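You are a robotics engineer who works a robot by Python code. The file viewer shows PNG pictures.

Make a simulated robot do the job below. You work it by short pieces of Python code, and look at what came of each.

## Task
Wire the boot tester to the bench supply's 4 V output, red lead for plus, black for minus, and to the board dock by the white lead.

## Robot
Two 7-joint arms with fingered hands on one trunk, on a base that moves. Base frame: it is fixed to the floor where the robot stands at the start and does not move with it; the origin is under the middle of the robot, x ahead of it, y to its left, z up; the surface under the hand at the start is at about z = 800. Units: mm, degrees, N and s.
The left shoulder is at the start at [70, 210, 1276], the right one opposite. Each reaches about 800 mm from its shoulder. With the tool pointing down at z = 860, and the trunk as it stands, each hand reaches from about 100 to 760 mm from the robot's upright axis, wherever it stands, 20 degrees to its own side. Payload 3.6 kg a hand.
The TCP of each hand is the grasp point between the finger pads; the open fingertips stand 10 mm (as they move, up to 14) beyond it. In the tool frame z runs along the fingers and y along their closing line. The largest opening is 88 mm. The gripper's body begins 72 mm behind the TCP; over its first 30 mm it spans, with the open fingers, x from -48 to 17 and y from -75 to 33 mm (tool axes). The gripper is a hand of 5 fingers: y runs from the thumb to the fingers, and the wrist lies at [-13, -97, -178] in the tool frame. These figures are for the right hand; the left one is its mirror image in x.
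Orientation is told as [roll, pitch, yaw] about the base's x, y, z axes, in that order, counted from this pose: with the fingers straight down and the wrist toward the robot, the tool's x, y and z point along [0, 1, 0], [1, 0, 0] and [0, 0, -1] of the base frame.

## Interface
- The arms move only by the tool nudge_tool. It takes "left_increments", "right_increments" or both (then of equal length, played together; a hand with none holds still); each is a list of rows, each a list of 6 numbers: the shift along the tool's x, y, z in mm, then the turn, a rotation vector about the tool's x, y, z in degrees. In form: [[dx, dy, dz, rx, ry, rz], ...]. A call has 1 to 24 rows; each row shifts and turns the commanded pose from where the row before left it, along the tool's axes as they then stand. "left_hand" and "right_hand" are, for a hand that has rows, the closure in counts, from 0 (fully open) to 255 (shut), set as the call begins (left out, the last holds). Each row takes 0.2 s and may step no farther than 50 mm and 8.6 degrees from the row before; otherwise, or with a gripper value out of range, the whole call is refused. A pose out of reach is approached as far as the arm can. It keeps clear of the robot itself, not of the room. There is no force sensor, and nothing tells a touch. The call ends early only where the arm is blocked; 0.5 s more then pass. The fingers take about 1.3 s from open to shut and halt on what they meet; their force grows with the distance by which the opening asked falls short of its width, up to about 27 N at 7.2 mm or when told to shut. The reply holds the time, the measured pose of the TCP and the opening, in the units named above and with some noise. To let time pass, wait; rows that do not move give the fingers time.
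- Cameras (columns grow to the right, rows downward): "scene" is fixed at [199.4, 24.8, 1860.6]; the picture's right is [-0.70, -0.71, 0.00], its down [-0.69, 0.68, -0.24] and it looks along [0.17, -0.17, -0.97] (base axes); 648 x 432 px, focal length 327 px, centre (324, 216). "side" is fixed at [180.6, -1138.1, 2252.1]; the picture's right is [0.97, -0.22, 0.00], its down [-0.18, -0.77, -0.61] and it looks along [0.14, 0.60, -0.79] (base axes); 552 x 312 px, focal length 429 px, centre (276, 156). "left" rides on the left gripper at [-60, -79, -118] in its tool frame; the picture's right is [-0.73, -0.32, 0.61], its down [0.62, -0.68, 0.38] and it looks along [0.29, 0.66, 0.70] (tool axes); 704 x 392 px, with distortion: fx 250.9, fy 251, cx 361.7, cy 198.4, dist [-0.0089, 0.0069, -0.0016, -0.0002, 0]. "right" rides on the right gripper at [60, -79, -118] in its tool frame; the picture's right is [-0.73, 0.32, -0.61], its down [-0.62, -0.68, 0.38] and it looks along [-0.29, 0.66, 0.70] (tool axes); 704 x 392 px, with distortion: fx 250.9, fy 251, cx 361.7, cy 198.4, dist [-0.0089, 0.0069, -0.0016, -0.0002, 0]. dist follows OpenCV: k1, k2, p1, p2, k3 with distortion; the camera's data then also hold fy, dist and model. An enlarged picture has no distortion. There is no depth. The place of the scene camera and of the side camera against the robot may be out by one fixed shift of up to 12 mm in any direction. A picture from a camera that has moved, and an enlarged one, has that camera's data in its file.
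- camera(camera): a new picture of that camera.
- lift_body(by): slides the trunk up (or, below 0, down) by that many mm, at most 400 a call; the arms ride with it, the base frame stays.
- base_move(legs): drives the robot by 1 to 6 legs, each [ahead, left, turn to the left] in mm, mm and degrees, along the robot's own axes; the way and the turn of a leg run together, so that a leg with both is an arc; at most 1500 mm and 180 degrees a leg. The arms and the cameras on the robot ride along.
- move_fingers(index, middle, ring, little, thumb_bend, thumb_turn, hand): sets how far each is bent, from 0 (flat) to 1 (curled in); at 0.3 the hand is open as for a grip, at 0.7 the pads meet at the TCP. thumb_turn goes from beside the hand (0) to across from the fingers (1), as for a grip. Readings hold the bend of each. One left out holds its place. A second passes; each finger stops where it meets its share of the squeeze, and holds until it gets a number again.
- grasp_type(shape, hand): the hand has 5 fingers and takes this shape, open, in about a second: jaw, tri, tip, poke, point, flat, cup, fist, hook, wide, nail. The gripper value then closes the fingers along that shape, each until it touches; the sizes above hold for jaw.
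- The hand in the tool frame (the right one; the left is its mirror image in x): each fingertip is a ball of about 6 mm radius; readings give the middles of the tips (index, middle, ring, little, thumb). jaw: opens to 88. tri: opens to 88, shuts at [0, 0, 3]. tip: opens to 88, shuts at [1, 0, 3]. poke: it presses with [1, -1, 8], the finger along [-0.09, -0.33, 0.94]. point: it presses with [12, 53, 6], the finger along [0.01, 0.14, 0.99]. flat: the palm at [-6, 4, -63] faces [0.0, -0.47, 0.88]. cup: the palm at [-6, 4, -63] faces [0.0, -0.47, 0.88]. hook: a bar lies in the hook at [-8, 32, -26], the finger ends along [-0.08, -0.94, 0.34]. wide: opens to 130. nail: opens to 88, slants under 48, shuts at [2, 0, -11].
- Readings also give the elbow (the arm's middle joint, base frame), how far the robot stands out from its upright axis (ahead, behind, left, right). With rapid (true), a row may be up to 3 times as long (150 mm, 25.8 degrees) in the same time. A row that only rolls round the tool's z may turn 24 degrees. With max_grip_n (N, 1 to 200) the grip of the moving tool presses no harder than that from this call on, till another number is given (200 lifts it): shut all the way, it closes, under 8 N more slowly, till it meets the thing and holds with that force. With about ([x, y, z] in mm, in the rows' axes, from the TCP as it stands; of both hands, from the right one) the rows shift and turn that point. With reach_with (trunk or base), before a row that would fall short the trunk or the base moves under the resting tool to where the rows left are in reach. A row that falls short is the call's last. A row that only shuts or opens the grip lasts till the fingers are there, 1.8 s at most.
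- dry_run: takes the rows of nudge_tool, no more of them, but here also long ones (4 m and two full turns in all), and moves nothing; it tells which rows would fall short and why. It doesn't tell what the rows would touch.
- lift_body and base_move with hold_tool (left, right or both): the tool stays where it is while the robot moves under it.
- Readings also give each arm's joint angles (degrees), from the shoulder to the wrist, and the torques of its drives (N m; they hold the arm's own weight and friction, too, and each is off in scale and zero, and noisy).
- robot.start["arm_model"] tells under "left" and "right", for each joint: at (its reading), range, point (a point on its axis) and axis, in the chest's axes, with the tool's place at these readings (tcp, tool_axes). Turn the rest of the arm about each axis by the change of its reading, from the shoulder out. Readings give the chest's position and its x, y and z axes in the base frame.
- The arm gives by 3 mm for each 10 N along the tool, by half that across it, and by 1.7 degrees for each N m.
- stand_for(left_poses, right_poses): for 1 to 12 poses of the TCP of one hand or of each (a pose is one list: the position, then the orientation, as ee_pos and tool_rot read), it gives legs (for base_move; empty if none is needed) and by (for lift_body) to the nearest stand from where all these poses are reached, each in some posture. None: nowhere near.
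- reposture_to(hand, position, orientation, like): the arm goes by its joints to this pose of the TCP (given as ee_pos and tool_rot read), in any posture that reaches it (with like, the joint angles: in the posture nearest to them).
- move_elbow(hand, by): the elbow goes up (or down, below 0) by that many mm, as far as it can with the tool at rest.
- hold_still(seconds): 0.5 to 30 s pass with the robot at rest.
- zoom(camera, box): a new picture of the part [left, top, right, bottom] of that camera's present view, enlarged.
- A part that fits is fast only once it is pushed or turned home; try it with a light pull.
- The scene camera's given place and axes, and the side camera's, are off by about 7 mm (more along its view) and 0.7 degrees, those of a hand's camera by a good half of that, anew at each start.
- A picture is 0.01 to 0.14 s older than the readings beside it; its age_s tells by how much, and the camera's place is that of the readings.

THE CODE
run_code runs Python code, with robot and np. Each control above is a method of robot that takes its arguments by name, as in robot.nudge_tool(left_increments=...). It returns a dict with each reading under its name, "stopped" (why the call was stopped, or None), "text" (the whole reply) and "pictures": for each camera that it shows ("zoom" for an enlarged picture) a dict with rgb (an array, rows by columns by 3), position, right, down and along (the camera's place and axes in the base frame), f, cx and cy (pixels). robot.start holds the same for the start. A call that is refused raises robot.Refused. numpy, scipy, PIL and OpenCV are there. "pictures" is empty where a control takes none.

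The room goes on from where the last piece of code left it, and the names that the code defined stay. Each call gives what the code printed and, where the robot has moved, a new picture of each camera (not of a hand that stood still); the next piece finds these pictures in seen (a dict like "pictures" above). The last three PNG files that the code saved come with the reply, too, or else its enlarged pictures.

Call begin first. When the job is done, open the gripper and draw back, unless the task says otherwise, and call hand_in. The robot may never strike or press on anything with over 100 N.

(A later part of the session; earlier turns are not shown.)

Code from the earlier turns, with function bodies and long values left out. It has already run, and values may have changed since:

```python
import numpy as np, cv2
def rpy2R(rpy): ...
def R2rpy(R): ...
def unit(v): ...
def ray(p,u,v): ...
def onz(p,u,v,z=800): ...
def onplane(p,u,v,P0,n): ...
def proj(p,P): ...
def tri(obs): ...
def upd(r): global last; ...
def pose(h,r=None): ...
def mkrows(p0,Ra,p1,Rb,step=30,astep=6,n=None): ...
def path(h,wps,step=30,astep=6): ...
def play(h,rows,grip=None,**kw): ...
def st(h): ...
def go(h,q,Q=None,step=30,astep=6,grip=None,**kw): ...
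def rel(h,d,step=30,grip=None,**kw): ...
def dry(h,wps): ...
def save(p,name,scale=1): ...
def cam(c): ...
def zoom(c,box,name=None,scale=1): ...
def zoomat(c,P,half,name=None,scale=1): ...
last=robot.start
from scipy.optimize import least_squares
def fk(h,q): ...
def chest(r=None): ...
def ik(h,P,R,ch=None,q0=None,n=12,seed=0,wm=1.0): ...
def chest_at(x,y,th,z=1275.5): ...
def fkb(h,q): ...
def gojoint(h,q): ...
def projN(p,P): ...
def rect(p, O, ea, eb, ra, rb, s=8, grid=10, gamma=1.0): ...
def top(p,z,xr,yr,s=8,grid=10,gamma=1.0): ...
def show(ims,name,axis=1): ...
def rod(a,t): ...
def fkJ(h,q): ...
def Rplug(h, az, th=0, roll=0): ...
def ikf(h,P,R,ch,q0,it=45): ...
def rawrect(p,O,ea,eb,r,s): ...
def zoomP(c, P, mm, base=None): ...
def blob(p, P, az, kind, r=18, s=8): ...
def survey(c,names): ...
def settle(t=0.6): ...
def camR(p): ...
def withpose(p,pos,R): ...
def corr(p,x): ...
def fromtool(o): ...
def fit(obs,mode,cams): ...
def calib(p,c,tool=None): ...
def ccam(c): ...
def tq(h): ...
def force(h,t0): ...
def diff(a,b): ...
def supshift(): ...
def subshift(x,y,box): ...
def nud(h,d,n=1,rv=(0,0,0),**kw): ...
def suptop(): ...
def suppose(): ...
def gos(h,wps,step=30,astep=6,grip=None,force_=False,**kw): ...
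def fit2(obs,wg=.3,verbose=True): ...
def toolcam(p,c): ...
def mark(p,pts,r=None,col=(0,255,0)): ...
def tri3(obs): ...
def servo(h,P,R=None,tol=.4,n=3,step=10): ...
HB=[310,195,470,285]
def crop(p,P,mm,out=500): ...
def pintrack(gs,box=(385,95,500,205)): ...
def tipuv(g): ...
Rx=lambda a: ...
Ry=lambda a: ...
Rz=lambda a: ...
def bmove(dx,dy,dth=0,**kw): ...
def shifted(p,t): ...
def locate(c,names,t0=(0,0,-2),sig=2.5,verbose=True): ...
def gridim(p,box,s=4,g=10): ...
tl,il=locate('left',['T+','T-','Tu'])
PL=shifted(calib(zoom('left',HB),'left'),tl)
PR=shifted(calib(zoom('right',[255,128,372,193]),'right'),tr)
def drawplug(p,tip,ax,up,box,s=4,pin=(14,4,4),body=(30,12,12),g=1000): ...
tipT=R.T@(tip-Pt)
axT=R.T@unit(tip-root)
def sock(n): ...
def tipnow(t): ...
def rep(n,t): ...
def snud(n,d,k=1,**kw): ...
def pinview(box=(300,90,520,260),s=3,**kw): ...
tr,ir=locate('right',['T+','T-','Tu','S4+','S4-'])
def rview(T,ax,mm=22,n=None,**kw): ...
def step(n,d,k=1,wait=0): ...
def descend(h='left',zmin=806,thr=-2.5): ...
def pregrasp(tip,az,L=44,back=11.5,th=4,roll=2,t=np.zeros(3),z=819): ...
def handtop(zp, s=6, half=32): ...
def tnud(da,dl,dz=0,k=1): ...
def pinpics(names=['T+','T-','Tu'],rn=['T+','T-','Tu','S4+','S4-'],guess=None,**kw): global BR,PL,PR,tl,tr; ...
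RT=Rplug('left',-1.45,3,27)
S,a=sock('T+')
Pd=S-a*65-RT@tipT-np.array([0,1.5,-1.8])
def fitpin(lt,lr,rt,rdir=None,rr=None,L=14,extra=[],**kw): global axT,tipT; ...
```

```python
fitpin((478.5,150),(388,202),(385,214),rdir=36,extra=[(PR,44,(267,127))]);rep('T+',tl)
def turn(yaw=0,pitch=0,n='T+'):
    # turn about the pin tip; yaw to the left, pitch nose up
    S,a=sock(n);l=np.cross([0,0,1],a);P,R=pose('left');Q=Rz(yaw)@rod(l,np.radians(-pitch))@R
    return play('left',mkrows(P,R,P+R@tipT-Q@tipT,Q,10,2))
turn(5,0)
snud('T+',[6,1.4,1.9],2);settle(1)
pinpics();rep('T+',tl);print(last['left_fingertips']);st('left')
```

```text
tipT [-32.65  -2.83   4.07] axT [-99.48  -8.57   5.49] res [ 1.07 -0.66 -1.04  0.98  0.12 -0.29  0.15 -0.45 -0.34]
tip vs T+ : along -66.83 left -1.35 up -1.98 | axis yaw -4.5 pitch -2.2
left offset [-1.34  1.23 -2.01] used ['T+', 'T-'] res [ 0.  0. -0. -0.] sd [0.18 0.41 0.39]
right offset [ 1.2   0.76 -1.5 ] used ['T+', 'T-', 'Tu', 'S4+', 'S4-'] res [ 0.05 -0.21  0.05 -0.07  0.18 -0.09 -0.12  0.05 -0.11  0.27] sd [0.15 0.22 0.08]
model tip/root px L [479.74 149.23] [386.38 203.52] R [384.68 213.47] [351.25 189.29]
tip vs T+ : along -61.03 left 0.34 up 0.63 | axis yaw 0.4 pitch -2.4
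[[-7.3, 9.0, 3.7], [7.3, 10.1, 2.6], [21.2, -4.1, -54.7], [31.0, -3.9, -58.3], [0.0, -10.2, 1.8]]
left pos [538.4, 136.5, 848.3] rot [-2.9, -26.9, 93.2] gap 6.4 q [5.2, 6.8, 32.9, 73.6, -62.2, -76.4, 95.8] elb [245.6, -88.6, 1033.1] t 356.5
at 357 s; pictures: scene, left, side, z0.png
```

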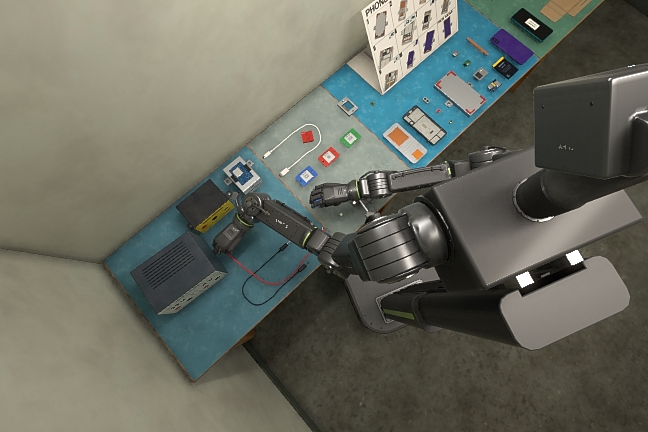

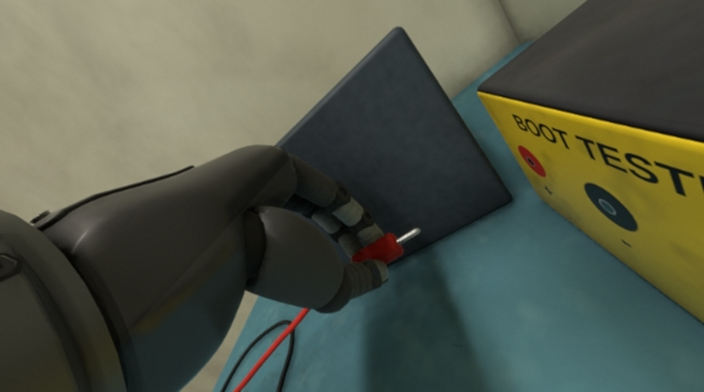

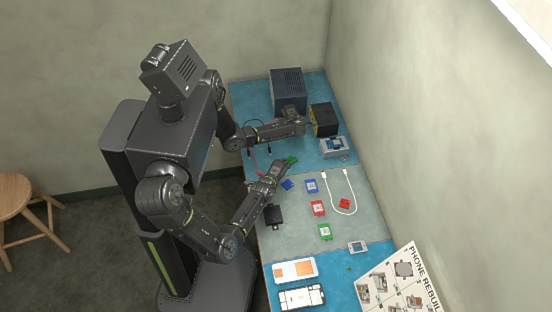

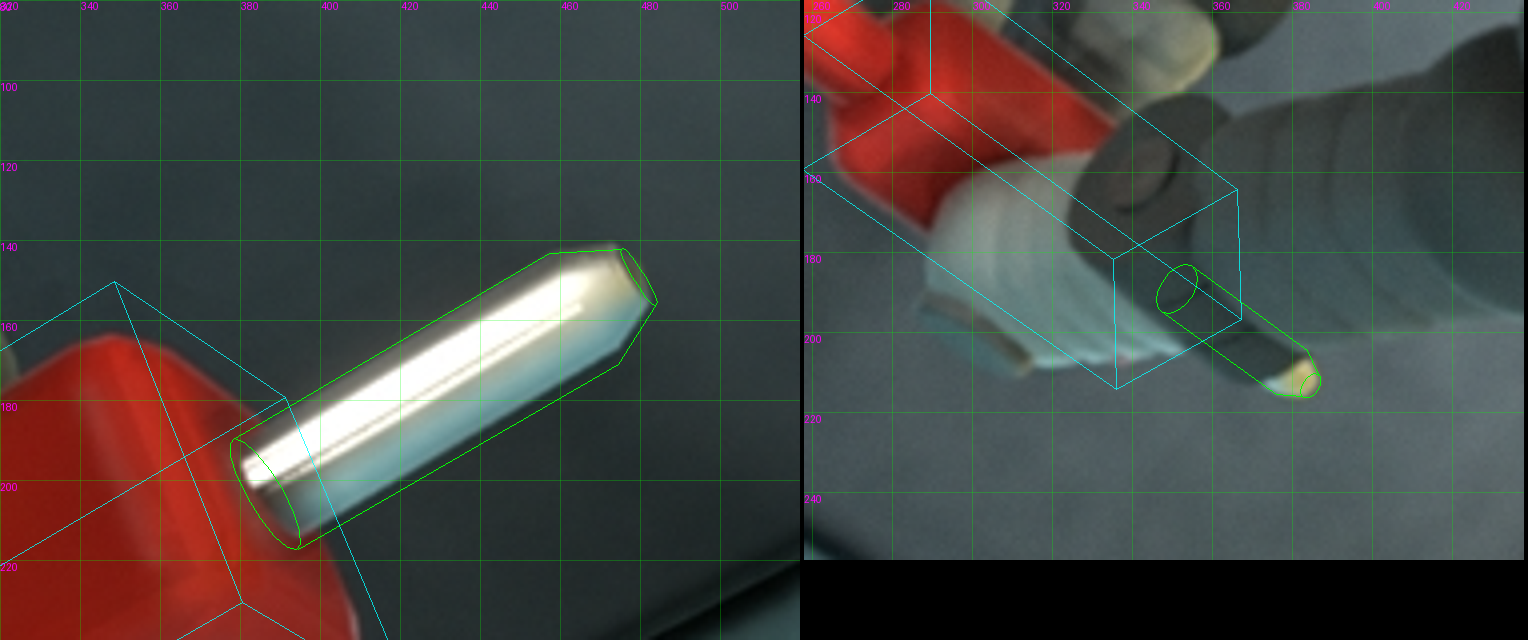

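```python
turn(0,1.5);snud('T+',[5,-0.3,-0.8],2);settle(.5)
tl,il=locate('left',['T+','T-']);rep('T+',tl)
d0=rep('T+',tl);pv0,g0=pinview()
snud('T+',[40,0,0],10);rep('T+',tl);pv,g=pinview()
show([pv0,pv],'z0')
```

```text
left offset [-1.21  1.74 -1.62] used ['T+', 'T-'] res [ 0.01  0.   -0.01 -0.  ] sd [0.17 0.43 0.4 ]
tip vs T+ : along -56.24 left 0.80 up -0.01 | axis yaw 0.5 pitch -1.1
tip vs T+ : along -56.24 left 0.80 up -0.01 | axis yaw 0.5 pitch -1.1
tip vs T+ : along -16.00 left 0.05 up -0.41 | axis yaw 0.5 pitch -1.1
at 361 s; pictures: scene, left, side, z0.png
```

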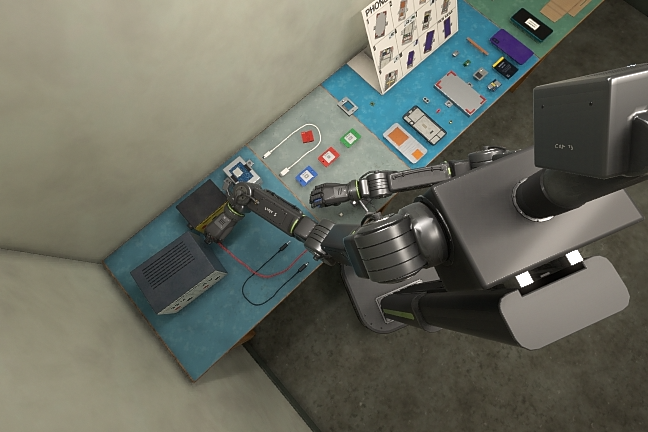

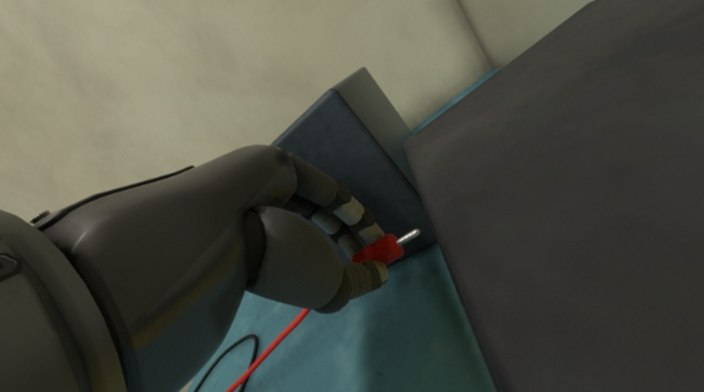

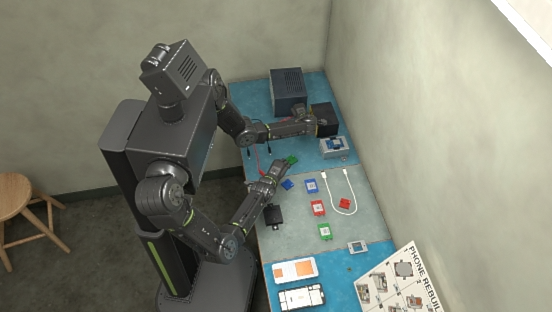

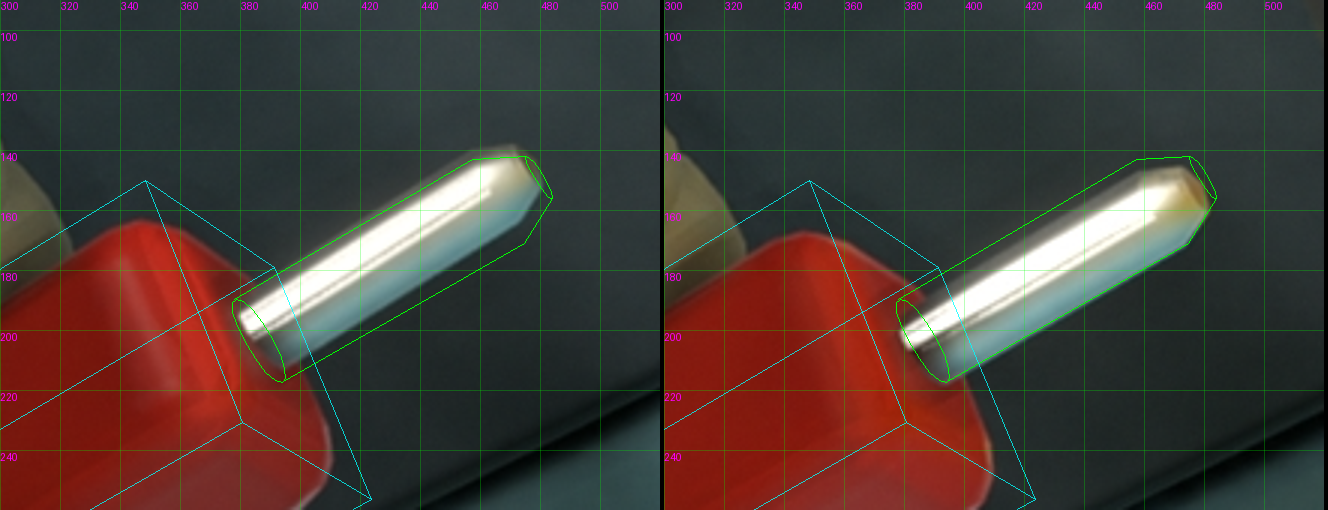

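```python
def rpic(n): 
    S,a=sock(n);return shifted(calib(zoomP('right',S-a*20,25),'right'),tr)
def chroma(p,col):
    im=cv2.GaussianBlur(p['rgb'],(0,0),.7).astype(np.float32)
    if col=='red': g=np.clip((im[:,:,0]-im[:,:,1]*1.3)/(im[:,:,0]+25),0,.3)/.3*255
    else: g=im.mean(2)
    return dict(rgb=np.dstack([g]*3).astype(np.uint8))
def depth(n,z,z0,d0,col='red',L=47,w=(20,16)):
    S,a=sock(n);u,v=proj(z0,S+a*(d0-L)).astype(int);e=proj(z0,S+a*(d0-L+1))-proj(z0,S+a*(d0-L))
    s=subshift(chroma(z,col),chroma(z0,col),(u-w[0],v-w[1],u+w[0]//2,v+w[1]))
    s2=s[:2]-(proj(z,S)-proj(z0,S));return d0+s2@e/(e@e),(s2[0]*e[1]-s2[1]*e[0])/(e@e),s[2]
snud('T+',[11,-0.2,0.2],4);t0=tq('left');z0=rpic('T+');d0=-5;rs=[z0]
for i in range(4):
    step('T+',[2,0,0],2);rs.append(rpic('T+'));print('   depth',np.array(depth('T+',rs[-1],z0,d0)))
play('left',[[0]*6]*4,grip=255);print(last['left_fingertips'],last['left_finger_gap'])
for i in range(4):
    f=step('T+',[2,0,0],2);rs.append(rpic('T+'));print('   depth',np.array(depth('T+',rs[-1],z0,d0)))
    if f>20: break
show([np.vstack([rs[0]['rgb'],rs[4]['rgb']]),np.vstack([zoom('left',HB)['rgb'],rs[-1]['rgb']])],'z0')
```

```text
[596.1 134.  847.4] F [-1.73 -1.6   1.82] tips [ -8.5   7.3   3.9   7.4  10.1   2.7   0.3 -11.6   3.1]
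   depth [-3.32  0.61  1.  ]
[597.6 134.8 846.8] F [-0.64 -0.46  0.94] tips [ -8.5   7.3   3.9   7.4  10.1   2.7   0.3 -11.6   3.1]
   depth [-1.48  0.71  0.99]
[599.2 134.  847.1] F [ 0.2  -0.66  0.62] tips [ -7.1   7.2   2.9   7.4  10.1   2.7  -1.4 -10.7   2.9]
   depth [1.61 0.53 0.99]
[601.9 135.  847.8] F [0.88 0.41 0.54] tips [ -6.3   7.5   3.    7.4  10.1   2.7  -0.4 -10.6   2.9]
   depth [2.48 1.67 0.99]
[[-7.4, 9.7, 3.9], [10.4, 10.3, 3.0], [21.2, -4.1, -54.7], [31.0, -3.9, -58.3], [-1.3, -8.4, 1.7]] 4.8
[601.7 134.2 846.2] F [ 6.15 -1.8   2.37] tips [-8.  11.   4.6  9.1  9.7  3.5 -3.3 -6.4  2. ]
   depth [5.65 1.66 0.91]
[602.8 133.1 847.4] F [11.35 -1.9   2.02] tips [-10.2   9.8   3.9   9.1   9.7   3.5  -1.2  -7.2   2.1]
   depth [4.97 2.13 0.9 ]
[603.3 133.3 847.3] F [16.09 -1.03  0.16] tips [-8.7  9.9  3.5  9.1  9.7  3.5 -1.2 -7.2  2.1]
   depth [4.55 2.14 0.9 ]
[602.8 134.8 845.3] F [18.59 -2.25  1.73] tips [-8.7  9.9  3.5  9.1  9.7  3.5 -1.2 -7.2  2.1]
   depth [3.59 2.61 0.9 ]
at 370 s; pictures: scene, left, side, z0.png
```

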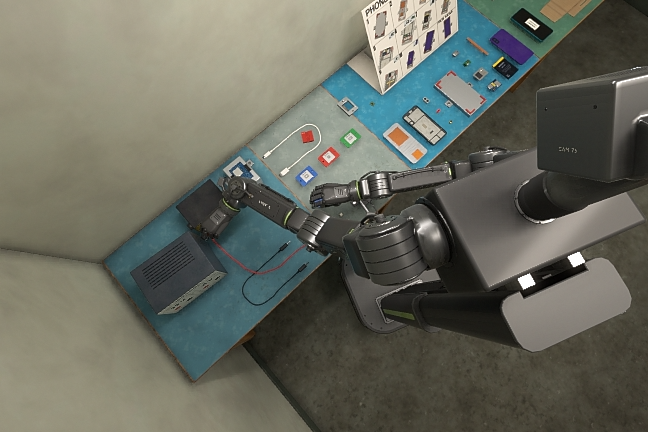

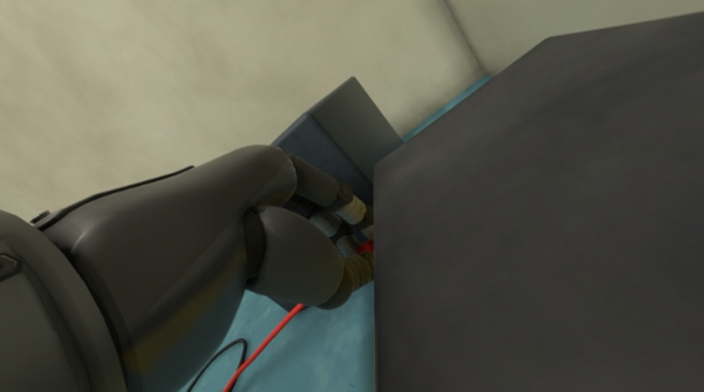

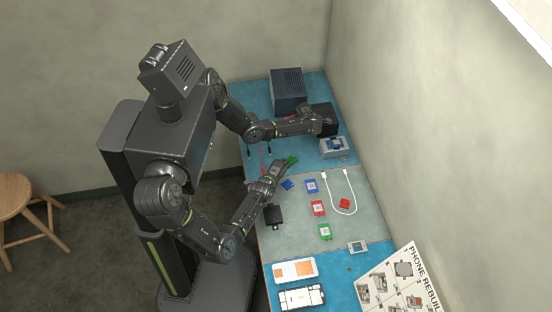

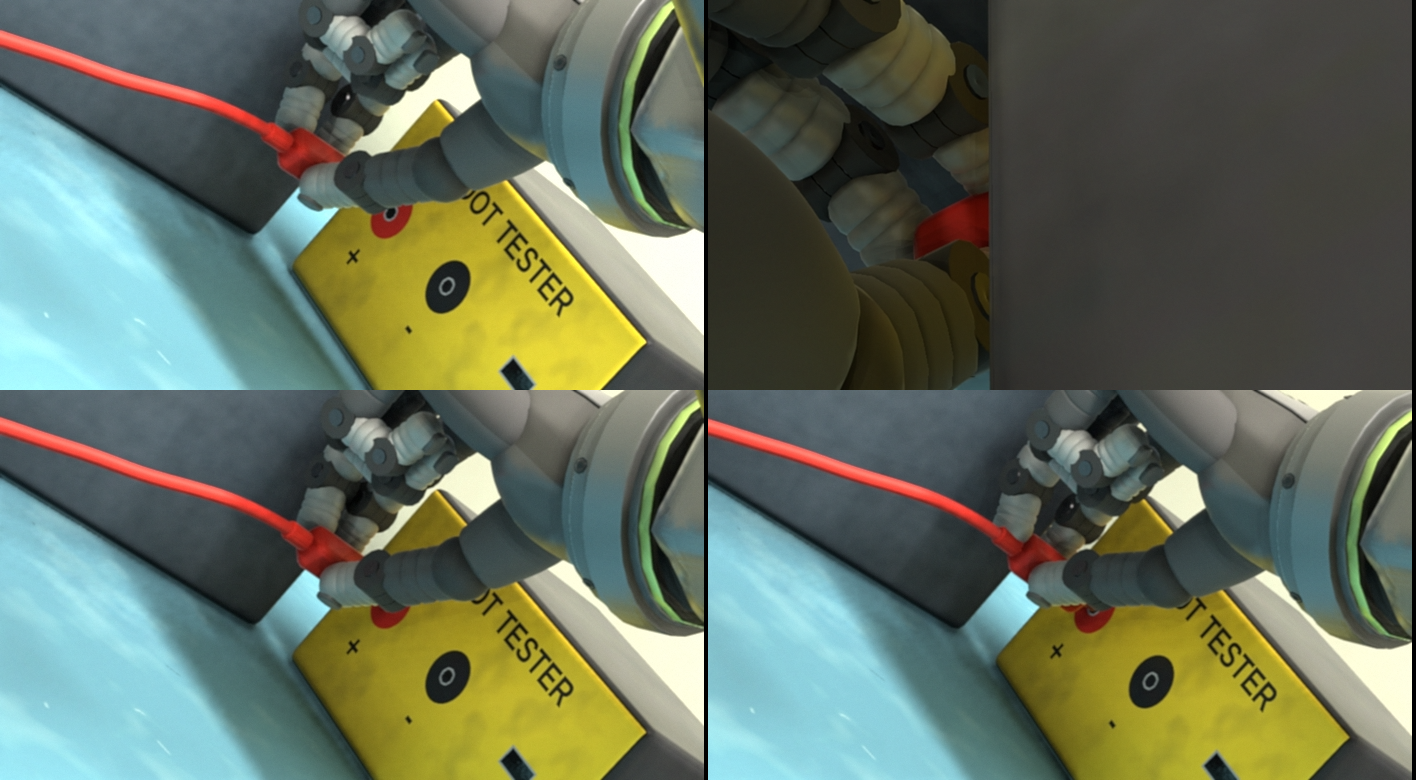

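```python
S,a=sock('T+')
show([np.hstack([crop(rs[i],S-a*18,28,420)['rgb'] for i in (3,4,5)]),np.hstack([crop(rs[i],S-a*18,28,420)['rgb'] for i in (6,7,8)])],'z0',0)
b=zoomP('scene',[610,120,850],30);c=zoomP('side',[620,80,870],30);d=zoom('right',[250,60,480,200])
show([b,c],'z1');save(d,'z2')
print(last['left_joint torques'],t0,last['left_tool_rot'])
```

```text
[19.49, 6.22, -3.7, 9.17, -0.92, 3.62, 0.48] [ 9.81  5.4  -0.21  4.92 -0.33 -0.14 -0.04] [-4.4, -26.7, 94.9]
at 371 s; pictures: z0.png, z1.png, z2.png
```

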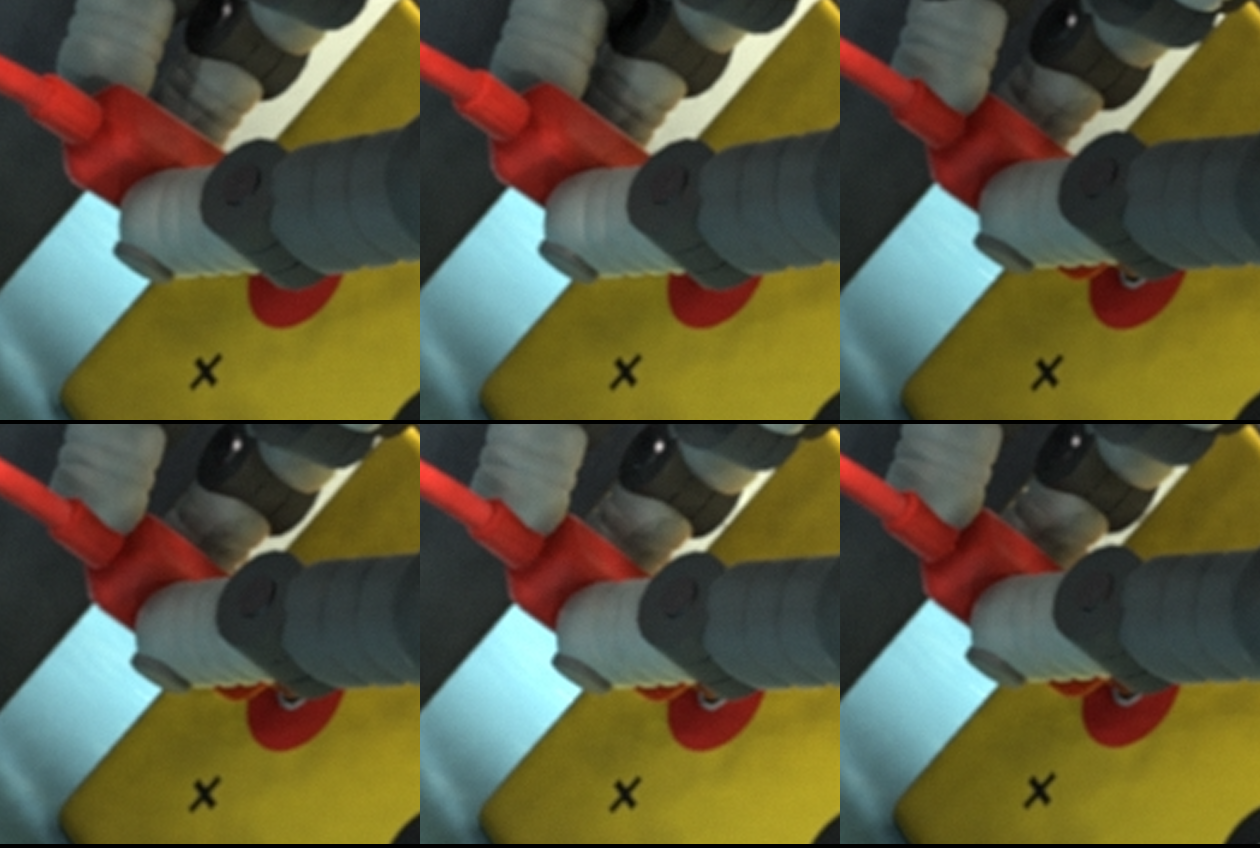

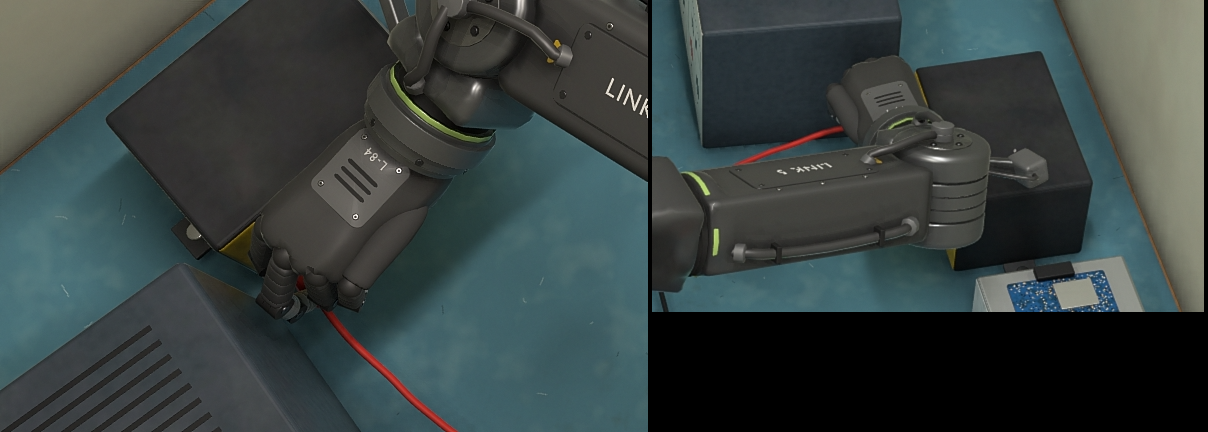

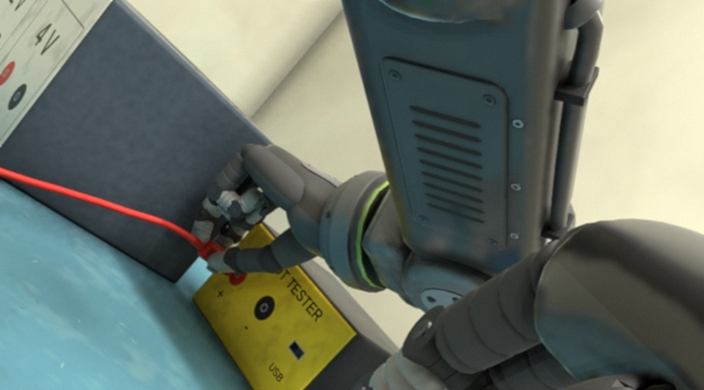

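```python
for d in [[0,-1.5,-0.7],[0,-1.5,-0.7],[0,-1,-0.5]]:
    f=step('T+',d,2,.5);rs.append(rpic('T+'));print('   depth',np.array(depth('T+',rs[-1],z0,d0)))
show([crop(rs[i],S-a*18,28,420)['rgb'] for i in (-3,-2,-1)],'z0');save(zoom('left',HB),'z1')
```

```text
[603.  134.4 847.3] F [18.74 -3.89  0.43] tips [-8.7  9.9  3.5  9.1  9.7  3.5 -1.2 -7.2  2.1]
   depth [5.5  1.96 0.91]
[607.6 131.4 845.6] F [ 7.11 -5.04  1.61] tips [-10.4  10.5   5.3   9.1   9.7   3.5  -3.4  -6.1   2. ]
   depth [13.77  0.18  0.87]
[607.3 130.5 844. ] F [ 7.98 -4.74 -0.05] tips [-10.4  10.5   5.3   9.1   9.7   3.5  -3.4  -6.1   2. ]
   depth [12.85 -0.35  0.87]
at 374 s; pictures: scene, left, side, z0.png, z1.png
```

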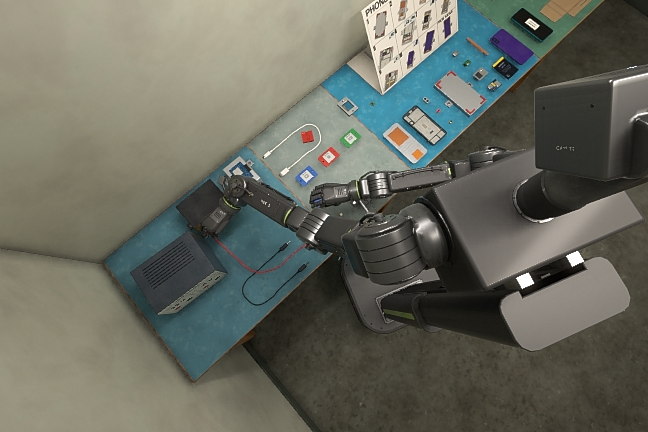

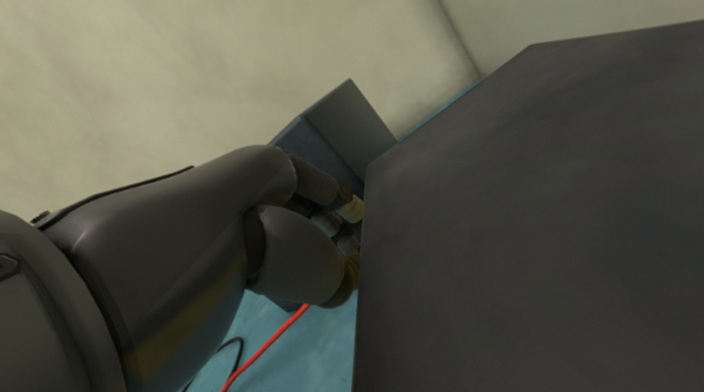

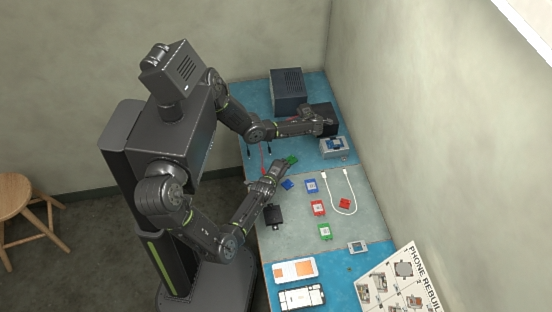

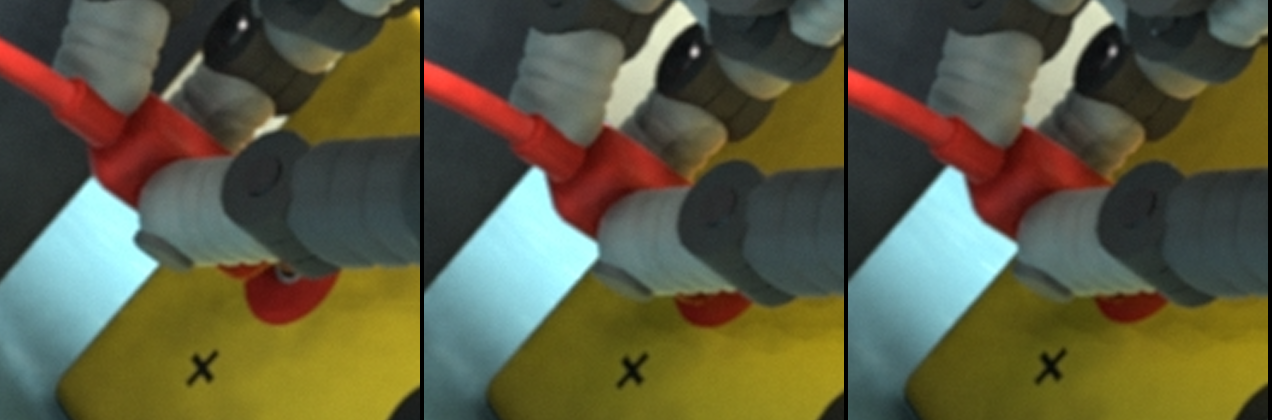

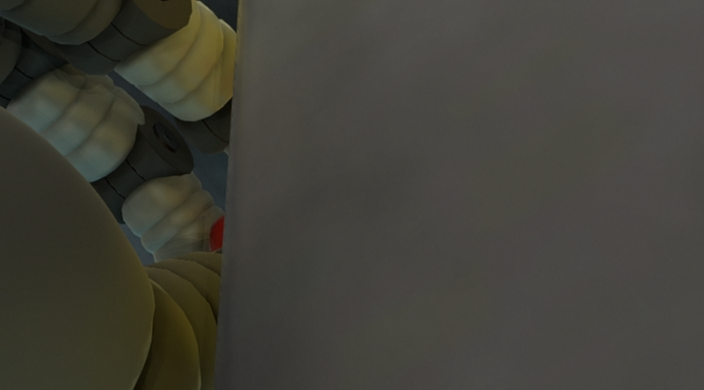

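```python
for d in [[1.5,0.7,0],[1.5,0,0],[1.5,0,0],[1.5,0,0]]:
    f=step('T+',d,2,.5);rs.append(rpic('T+'));print('   depth',np.array(depth('T+',rs[-1],z0,d0)))
    if f>20: break
up=-pose('left')[1][:,2]
show([crop(rs[-3],S-a*18,28,420),crop(rs[-1],S-a*18,28,420),drawplug(crop(rs[-1],S-a*18,28,420),S+a*14,a,up,(0,0,420,420),1)],'z0')
```

```text
[607.4 130.7 843.6] F [ 8.51 -4.26 -0.04] tips [-10.4  10.5   5.3   8.9   9.3   4.4  -3.4  -6.1   2. ]
   depth [13.61 -1.02  0.86]
[608.1 131.6 844.6] F [13.84 -3.5   0.03] tips [-10.4  10.5   5.3   8.4   9.7   3.6  -3.4  -6.1   2. ]
   depth [14.98 -2.16  0.86]
[608.3 131.7 844.7] F [17.67 -3.35  0.34] tips [-10.4  10.5   5.3   8.4   9.7   3.6  -3.4  -6.1   2. ]
   depth [15.25 -2.12  0.86]
[608.5 131.7 844.7] F [20.57 -3.09  0.97] tips [-9.6 11.4  4.5  9.8 10.   3.8 -3.4 -6.1  2. ]
   depth [15.78 -1.84  0.85]
at 378 s; pictures: scene, side, z0.png
```

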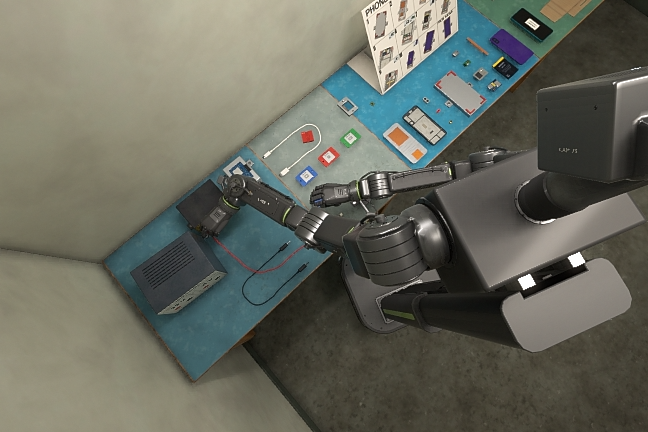

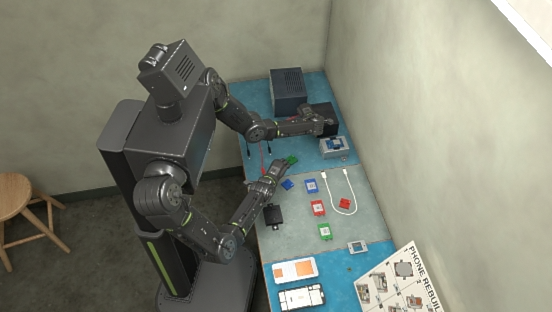

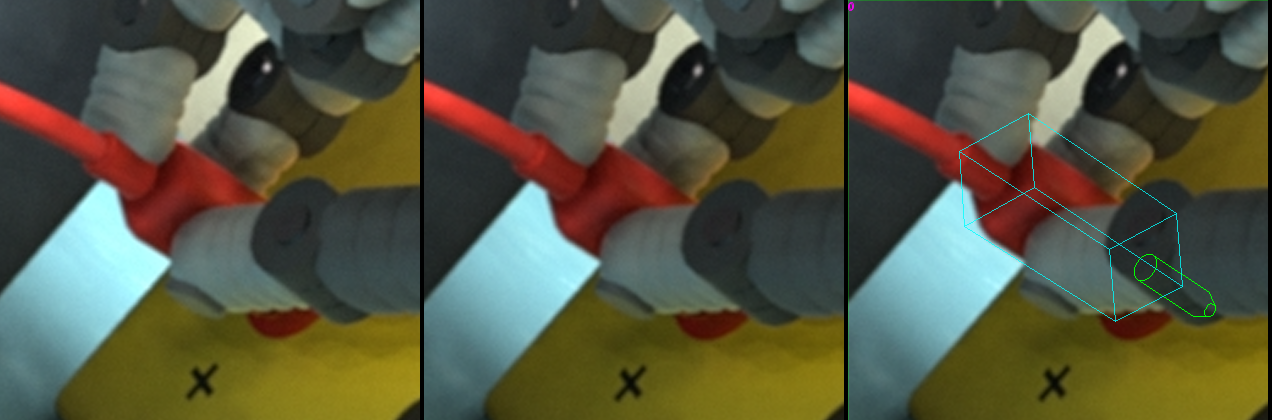

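```python
step('T+',[-5.5,0.5,0.7],3,.5);rs.append(rpic('T+'));print('   depth',np.array(depth('T+',rs[-1],z0,d0)))
play('left',[[0]*6]*3,grip=232)
step('T+',[-3,0,0],3,.5);rs.append(rpic('T+'));print('   depth',np.array(depth('T+',rs[-1],z0,d0)))
play('left',[[0]*6]*3,grip=203);print(last['left_fingertips'])
play('left',[[0,0,-6,0,0,0]]*5);st('left')
gos('left',[([540,80,890],Rplug('left',-5,8,15))],step=12,astep=4);settle()
tl,il=locate('left',['T-','Tu'])
zl=shifted(calib(zoomP('left',S-a*15,35),'left'),tl);zr=rpic('T+');zs=zoomP('scene',S,25)
show([drawplug(zl,S+a*14,a,up,(100,0,600,390),1),crop(zr,S-a*18,35,390),crop(zs,S-a*10,50,390)],'z0')
```

```text
[608.  131.5 844.9] F [ 8.55 -2.94  1.2 ] tips [-10.1  10.8   5.3   8.    9.5   4.1  -3.4  -6.1   2. ]
   depth [14.63 -1.71  0.86]
[608.8 130.2 845.9] F [-3.96 -2.41  0.88] tips [ -6.6  10.7   3.6   6.7  12.    4.   -1.  -10.    1.4]
   depth [15.14 -1.09  0.92]
[[-7.9, 14.4, 2.8], [8.1, 14.9, 2.5], [20.6, -6.8, -47.4], [30.3, -6.5, -52.6], [-0.6, -16.2, 1.8]]
left pos [605.5, 115.9, 872.3] rot [-4.9, -26.8, 94.3] gap 19.5 q [18.1, 8.1, 33.9, 62.9, -68.4, -75.9, 96.6] elb [309.0, -106.1, 1055.9] t 386.3
left pos [540.2, 81.9, 889.9] rot [-7.7, -14.9, 84.8] gap 19.5 q [0.1, -1.3, 35.1, 98.0, -48.9, -74.5, 77.2] elb [206.2, -118.5, 1028.7] t 388.2
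left offset [-1.17  0.52 -1.65] used ['T-', 'Tu'] res [ 0.01 -0.03 -0.01  0.02] sd [0.22 0.31 0.53]
at 389 s; pictures: scene, left, side, z0.png
```

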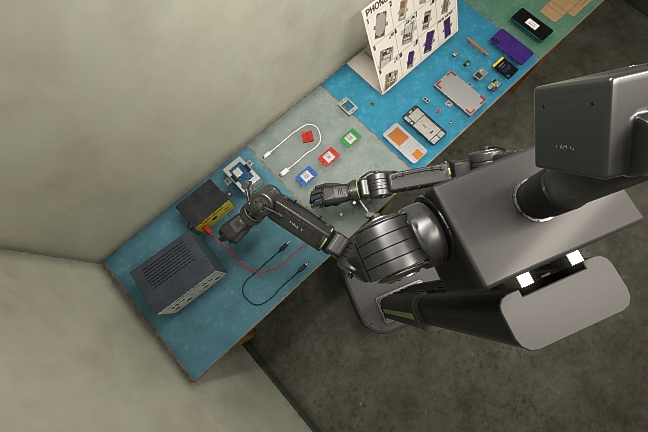

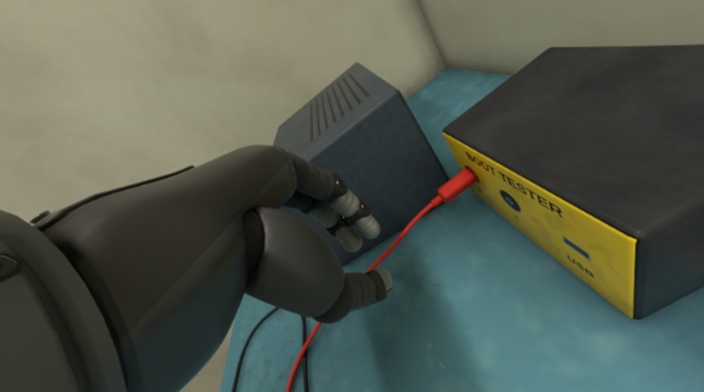

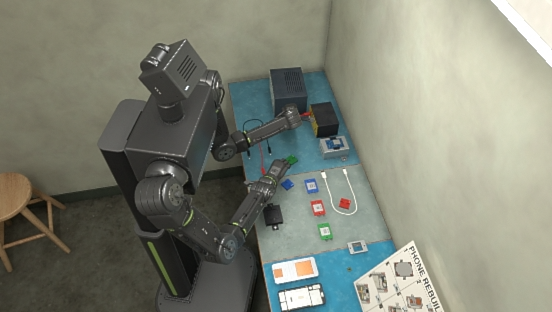

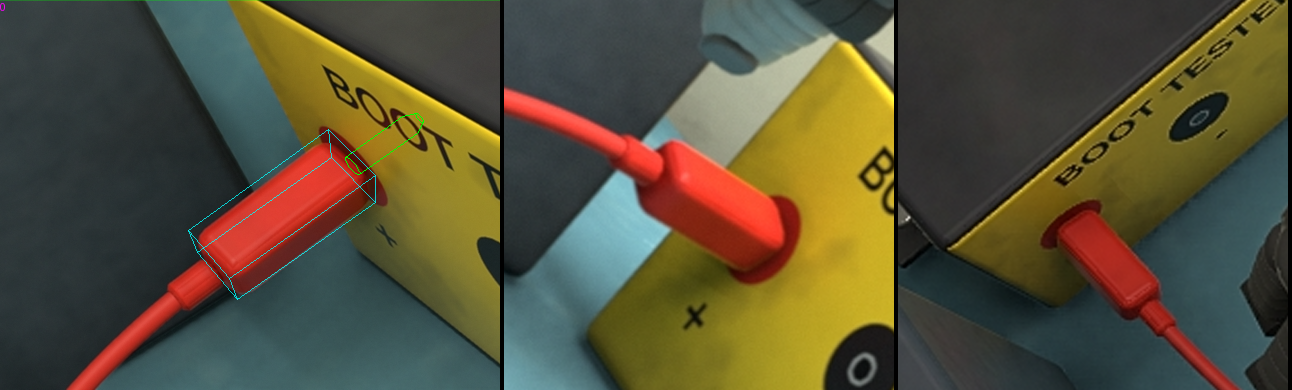

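```python
zr=shifted(calib(zoomP('right',[345,-120,806],45),'right'),tr);zs=zoom('scene',[215,180,365,320])
show([top(zr,806,[300,390],[-160,-80],7,5),zs],'z0')
```

```text
at 389 s; pictures: z0.png
```

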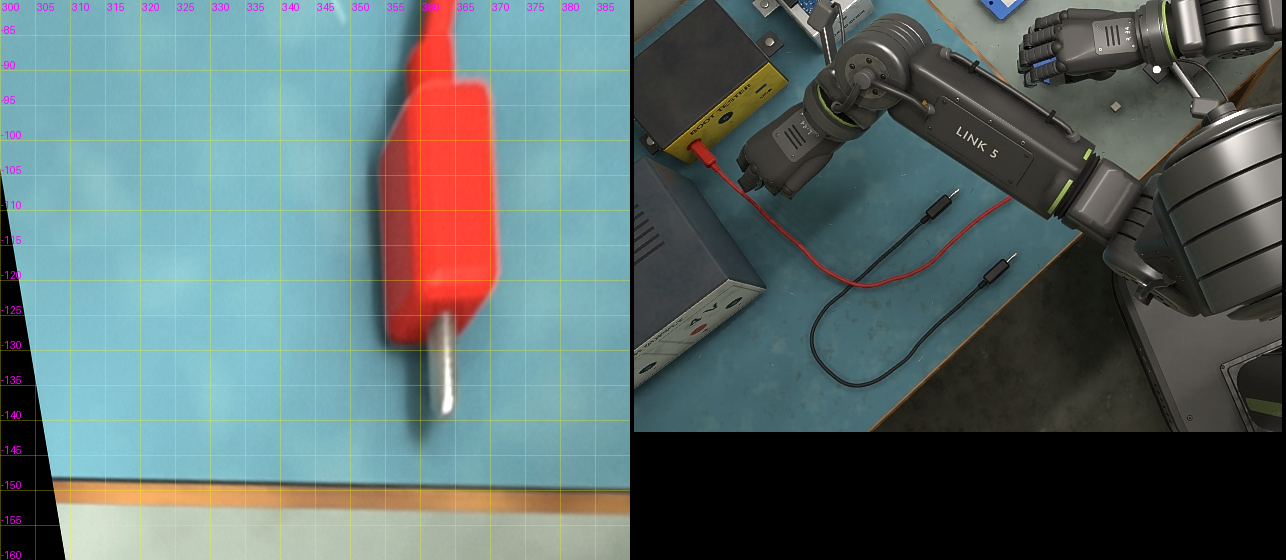

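```python
gos('right',[([370,-330,940],[0,-33,45])],step=25)
gos('left',[([480,20,900],Rplug('left',-40,8,5)),([375,-95,860],Rplug('left',-87.5,4,2))],step=25,astep=6,grip=175);settle()
z=shifted(calib(zoomP('left',[362,-115,808],40),'left'),np.array([-0.7,0.7,-2]))
show([z,top(z,806,[335,390],[-150,-80],7,5,.7)],'z0')
S,a=sock('S4+')
for b in [(37,-285,-22,1334),(0,-230,-15,1334),(-30,-200,-15,1334),(0,-200,-5,1360),(-40,-150,-20,1334)]:
    ch=chest_at(*b);print(b)
    for P in [S-a*15,S-a*90,sock('S4-')[0]-a*15]:
        o=ikf('left',P,Rplug('left',-5.8,5,10),ch,[10,10,40,60,-80,-60,105]);print('  ',P,round(o[0]),o[1].round(),o[2].round())
    o=ikf('right',[400,20,880],rpy2R([0,-35,55]),ch,[22,2,-80,77,14,-8,9]);print('   right',round(o[0]),o[1].round(),o[2].round())
```

```text
right pos [370.4, -332.0, 940.9] rot [0.0, -32.8, 45.2] gap 18.2 q [17.4, 32.7, -71.0, 113.2, 15.6, -18.0, 11.8] elb [49.6, -675.6, 1076.8] t 390.9
left pos [374.5, -95.3, 860.2] rot [-4.0, -1.9, 2.4] gap 27.9 q [-51.4, 20.6, 4.8, 127.3, -9.3, -42.9, 49.0] elb [31.1, 59.7, 1130.4] t 395.2
(37, -285, -22, 1334)
   [465.81 253.65 842.14] 27 [  5.   4.  70.  84. -33. -50.  48.] [ 230.  -84. 1032.]
   [391.19 261.23 842.14] 26 [-19.   5.  58.  93. -19. -55.  63.] [ 120.  -37. 1042.]
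   [461.58 211.89 842.03] 23 [ -2.   0.  60.  91. -33. -56.  59.] [ 192.  -90. 1027.]
   right -12 [ 15. -35. -79.  31.  13.   4.  -4.] [ 156. -346. 1107.]
(0, -230, -15, 1334)
   [465.81 253.65 842.14] 23 [  9.   0.  51.  83. -43. -56.  61.] [ 188.  -37. 1034.]
   [391.19 261.23 842.14] 21 [ -7.  -0.  48.  95. -33. -60.  64.] [ 106.  -20. 1027.]
   [461.58 211.89 842.03] 20 [  5.  -3.  45.  88. -45. -61.  66.] [ 167.  -53. 1030.]
   right 4 [ 21. -19. -75.  51.  -0.  -3.  16.] [ 146. -358. 1073.]
(-30, -200, -15, 1334)
   [465.81 253.65 842.14] 22 [ 13.  -1.  49.  80. -49. -58.  65.] [ 178.  -21. 1039.]
   [391.19 261.23 842.14] 20 [ -2.  -3.  45.  94. -39. -61.  65.] [  99.   -9. 1026.]
   [461.58 211.89 842.03] 18 [ 10.  -5.  43.  84. -51. -62.  70.] [ 160.  -38. 1035.]
   right 8 [ 27. -15. -79.  51.  13.  -1.  12.] [ 142. -351. 1081.]
(0, -200, -5, 1360)
   [465.81 253.65 842.14] 22 [ 10.  -0.  32.  74. -49. -59.  75.] [ 166.   11. 1063.]
   [391.19 261.23 842.14] 21 [ -4.  -1.  30.  89. -41. -60.  74.] [  91.   15. 1052.]
   [461.58 211.89 842.03] 19 [  8.  -4.  27.  78. -52. -62.  79.] [ 152.   -9. 1060.]
   right 16 [ 16.  -7. -65.  61.  -9.  -3.  21.] [ 149. -359. 1074.]
(-40, -150, -20, 1334)
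   [465.81 253.65 842.14] 19 [ 11.  -4.  50.  84. -52. -61.  68.] [ 168.   -3. 1036.]
   [391.19 261.23 842.14] 17 [ -5.  -6.  45.  98. -42. -64.  70.] [  87.   14. 1026.]
   [461.58 211.89 842.03] 15 [  9.  -8.  44.  88. -54. -65.  73.] [ 151.  -19. 1034.]
   right 12 [ 34. -11. -89.  54.  23.   2.  13.] [ 138. -343. 1091.]
at 396 s; pictures: scene, right, left, side, z0.png
```

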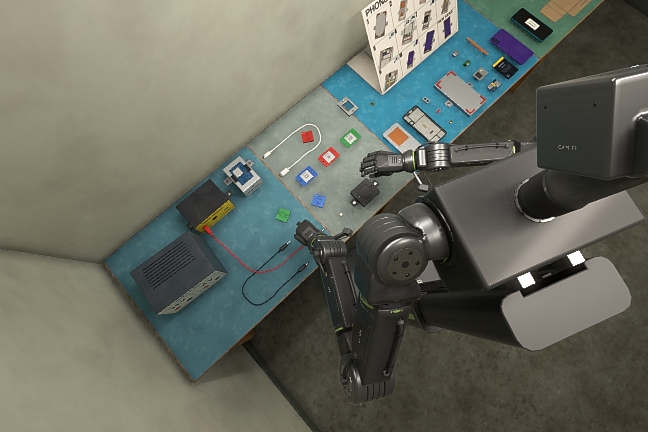

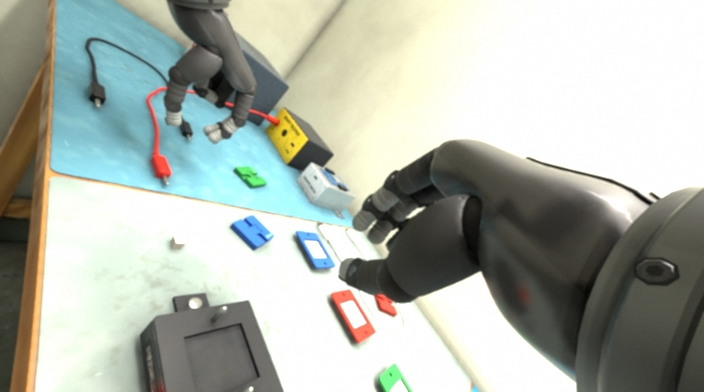

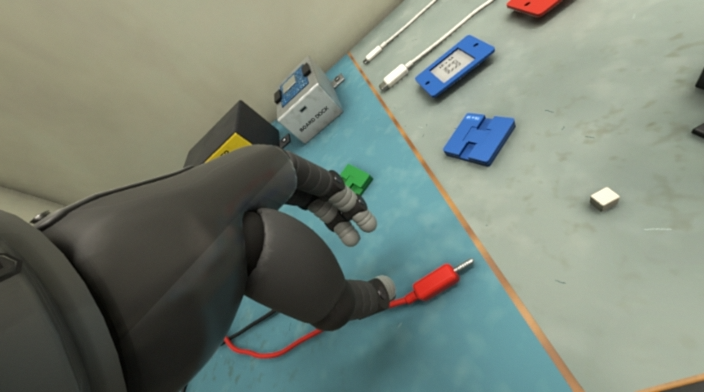

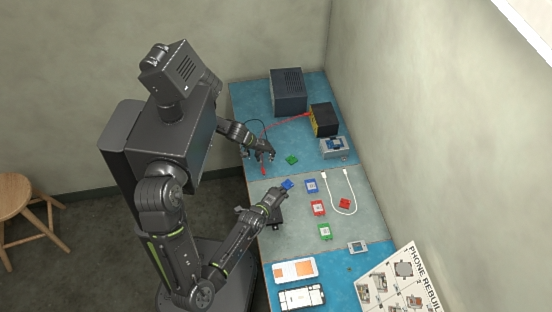

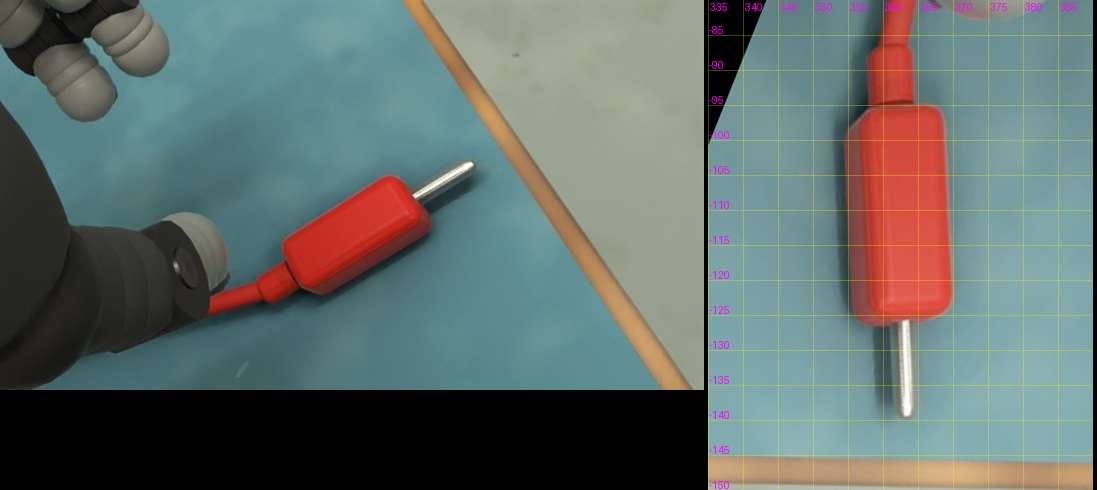

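```python
P,R=pregrasp([363,-139.7,806],-87.3,back=12.5,th=4,t=np.array([-0.7,0.7,-2]))
descend();nud('left',[0,0,1.2]);settle(.5)
show(handtop(4.2),'z0')
```

```text
left pos [363.8, -108.2, 819.4] rot [-3.9, -2.0, 2.4] gap 27.9 q [-48.4, 15.3, 1.8, 119.2, -14.8, -37.2, 48.9] elb [23.0, 30.4, 1119.5] t 397.8
contact [363.2, -110.1, 810.7] [ 0.44 -1.22 -2.95]
at 406 s; pictures: scene, left, side, z0.png
```

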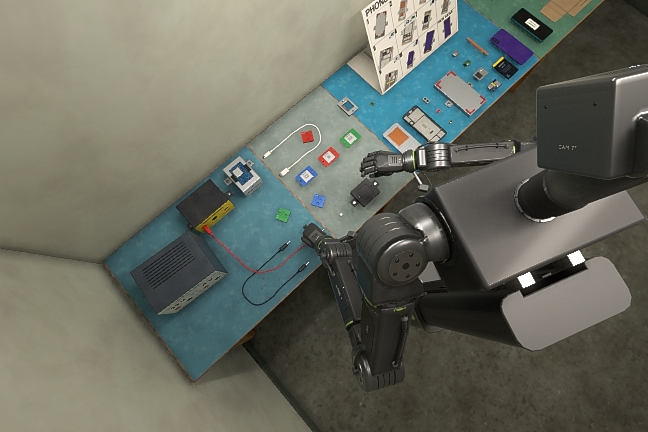

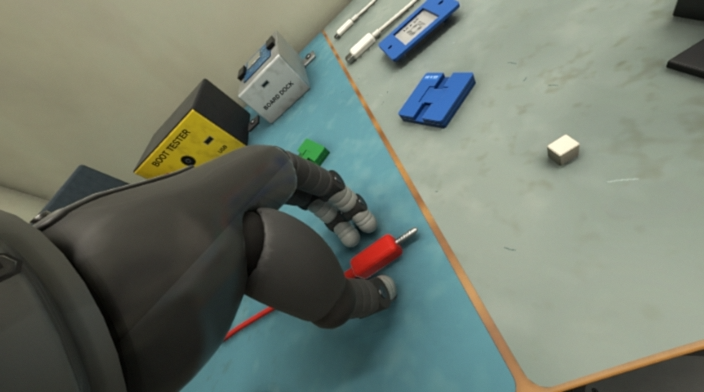

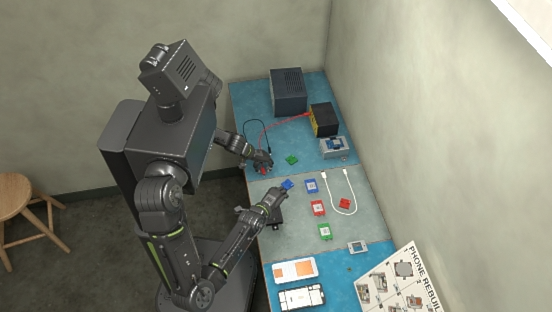

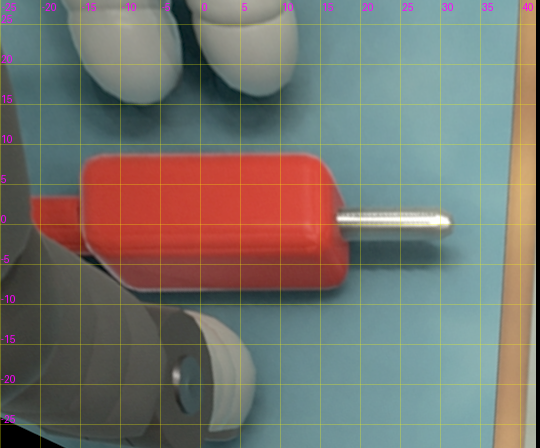

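```python
play('left',[[0]*6]*3,grip=242);settle(.8);print(last['left_fingertips'],last['left_finger_gap'])
g_ref=zoom('left',HB)
nud('left',[0,0,40],6)
gos('left',[([385,-40,920],Rplug('left',-65,20,5)),([410,60,950],Rplug('left',-30,25,8))],step=15,astep=4);settle()
g1=zoom('left',HB);a_=zoom('side',[215,70,355,200]);b_=zoom('scene',[150,170,350,340])
show([diff(g_ref,g1),a_],'z0');save(b_,'z1')
```

```text
[[-6.8, 10.4, 3.1], [4.6, 11.0, 1.8], [21.0, -4.9, -54.2], [31.2, -5.5, -59.4], [2.5, -7.3, -0.5]] 10.3
left pos [408.9, 62.7, 950.2] rot [-25.4, -7.9, 60.3] gap 10.8 q [-48.2, -1.7, 36.4, 133.9, -5.4, -48.5, 74.3] elb [-17.0, -32.1, 1111.5] t 413.8
at 414 s; pictures: scene, left, side, z0.png, z1.png
```

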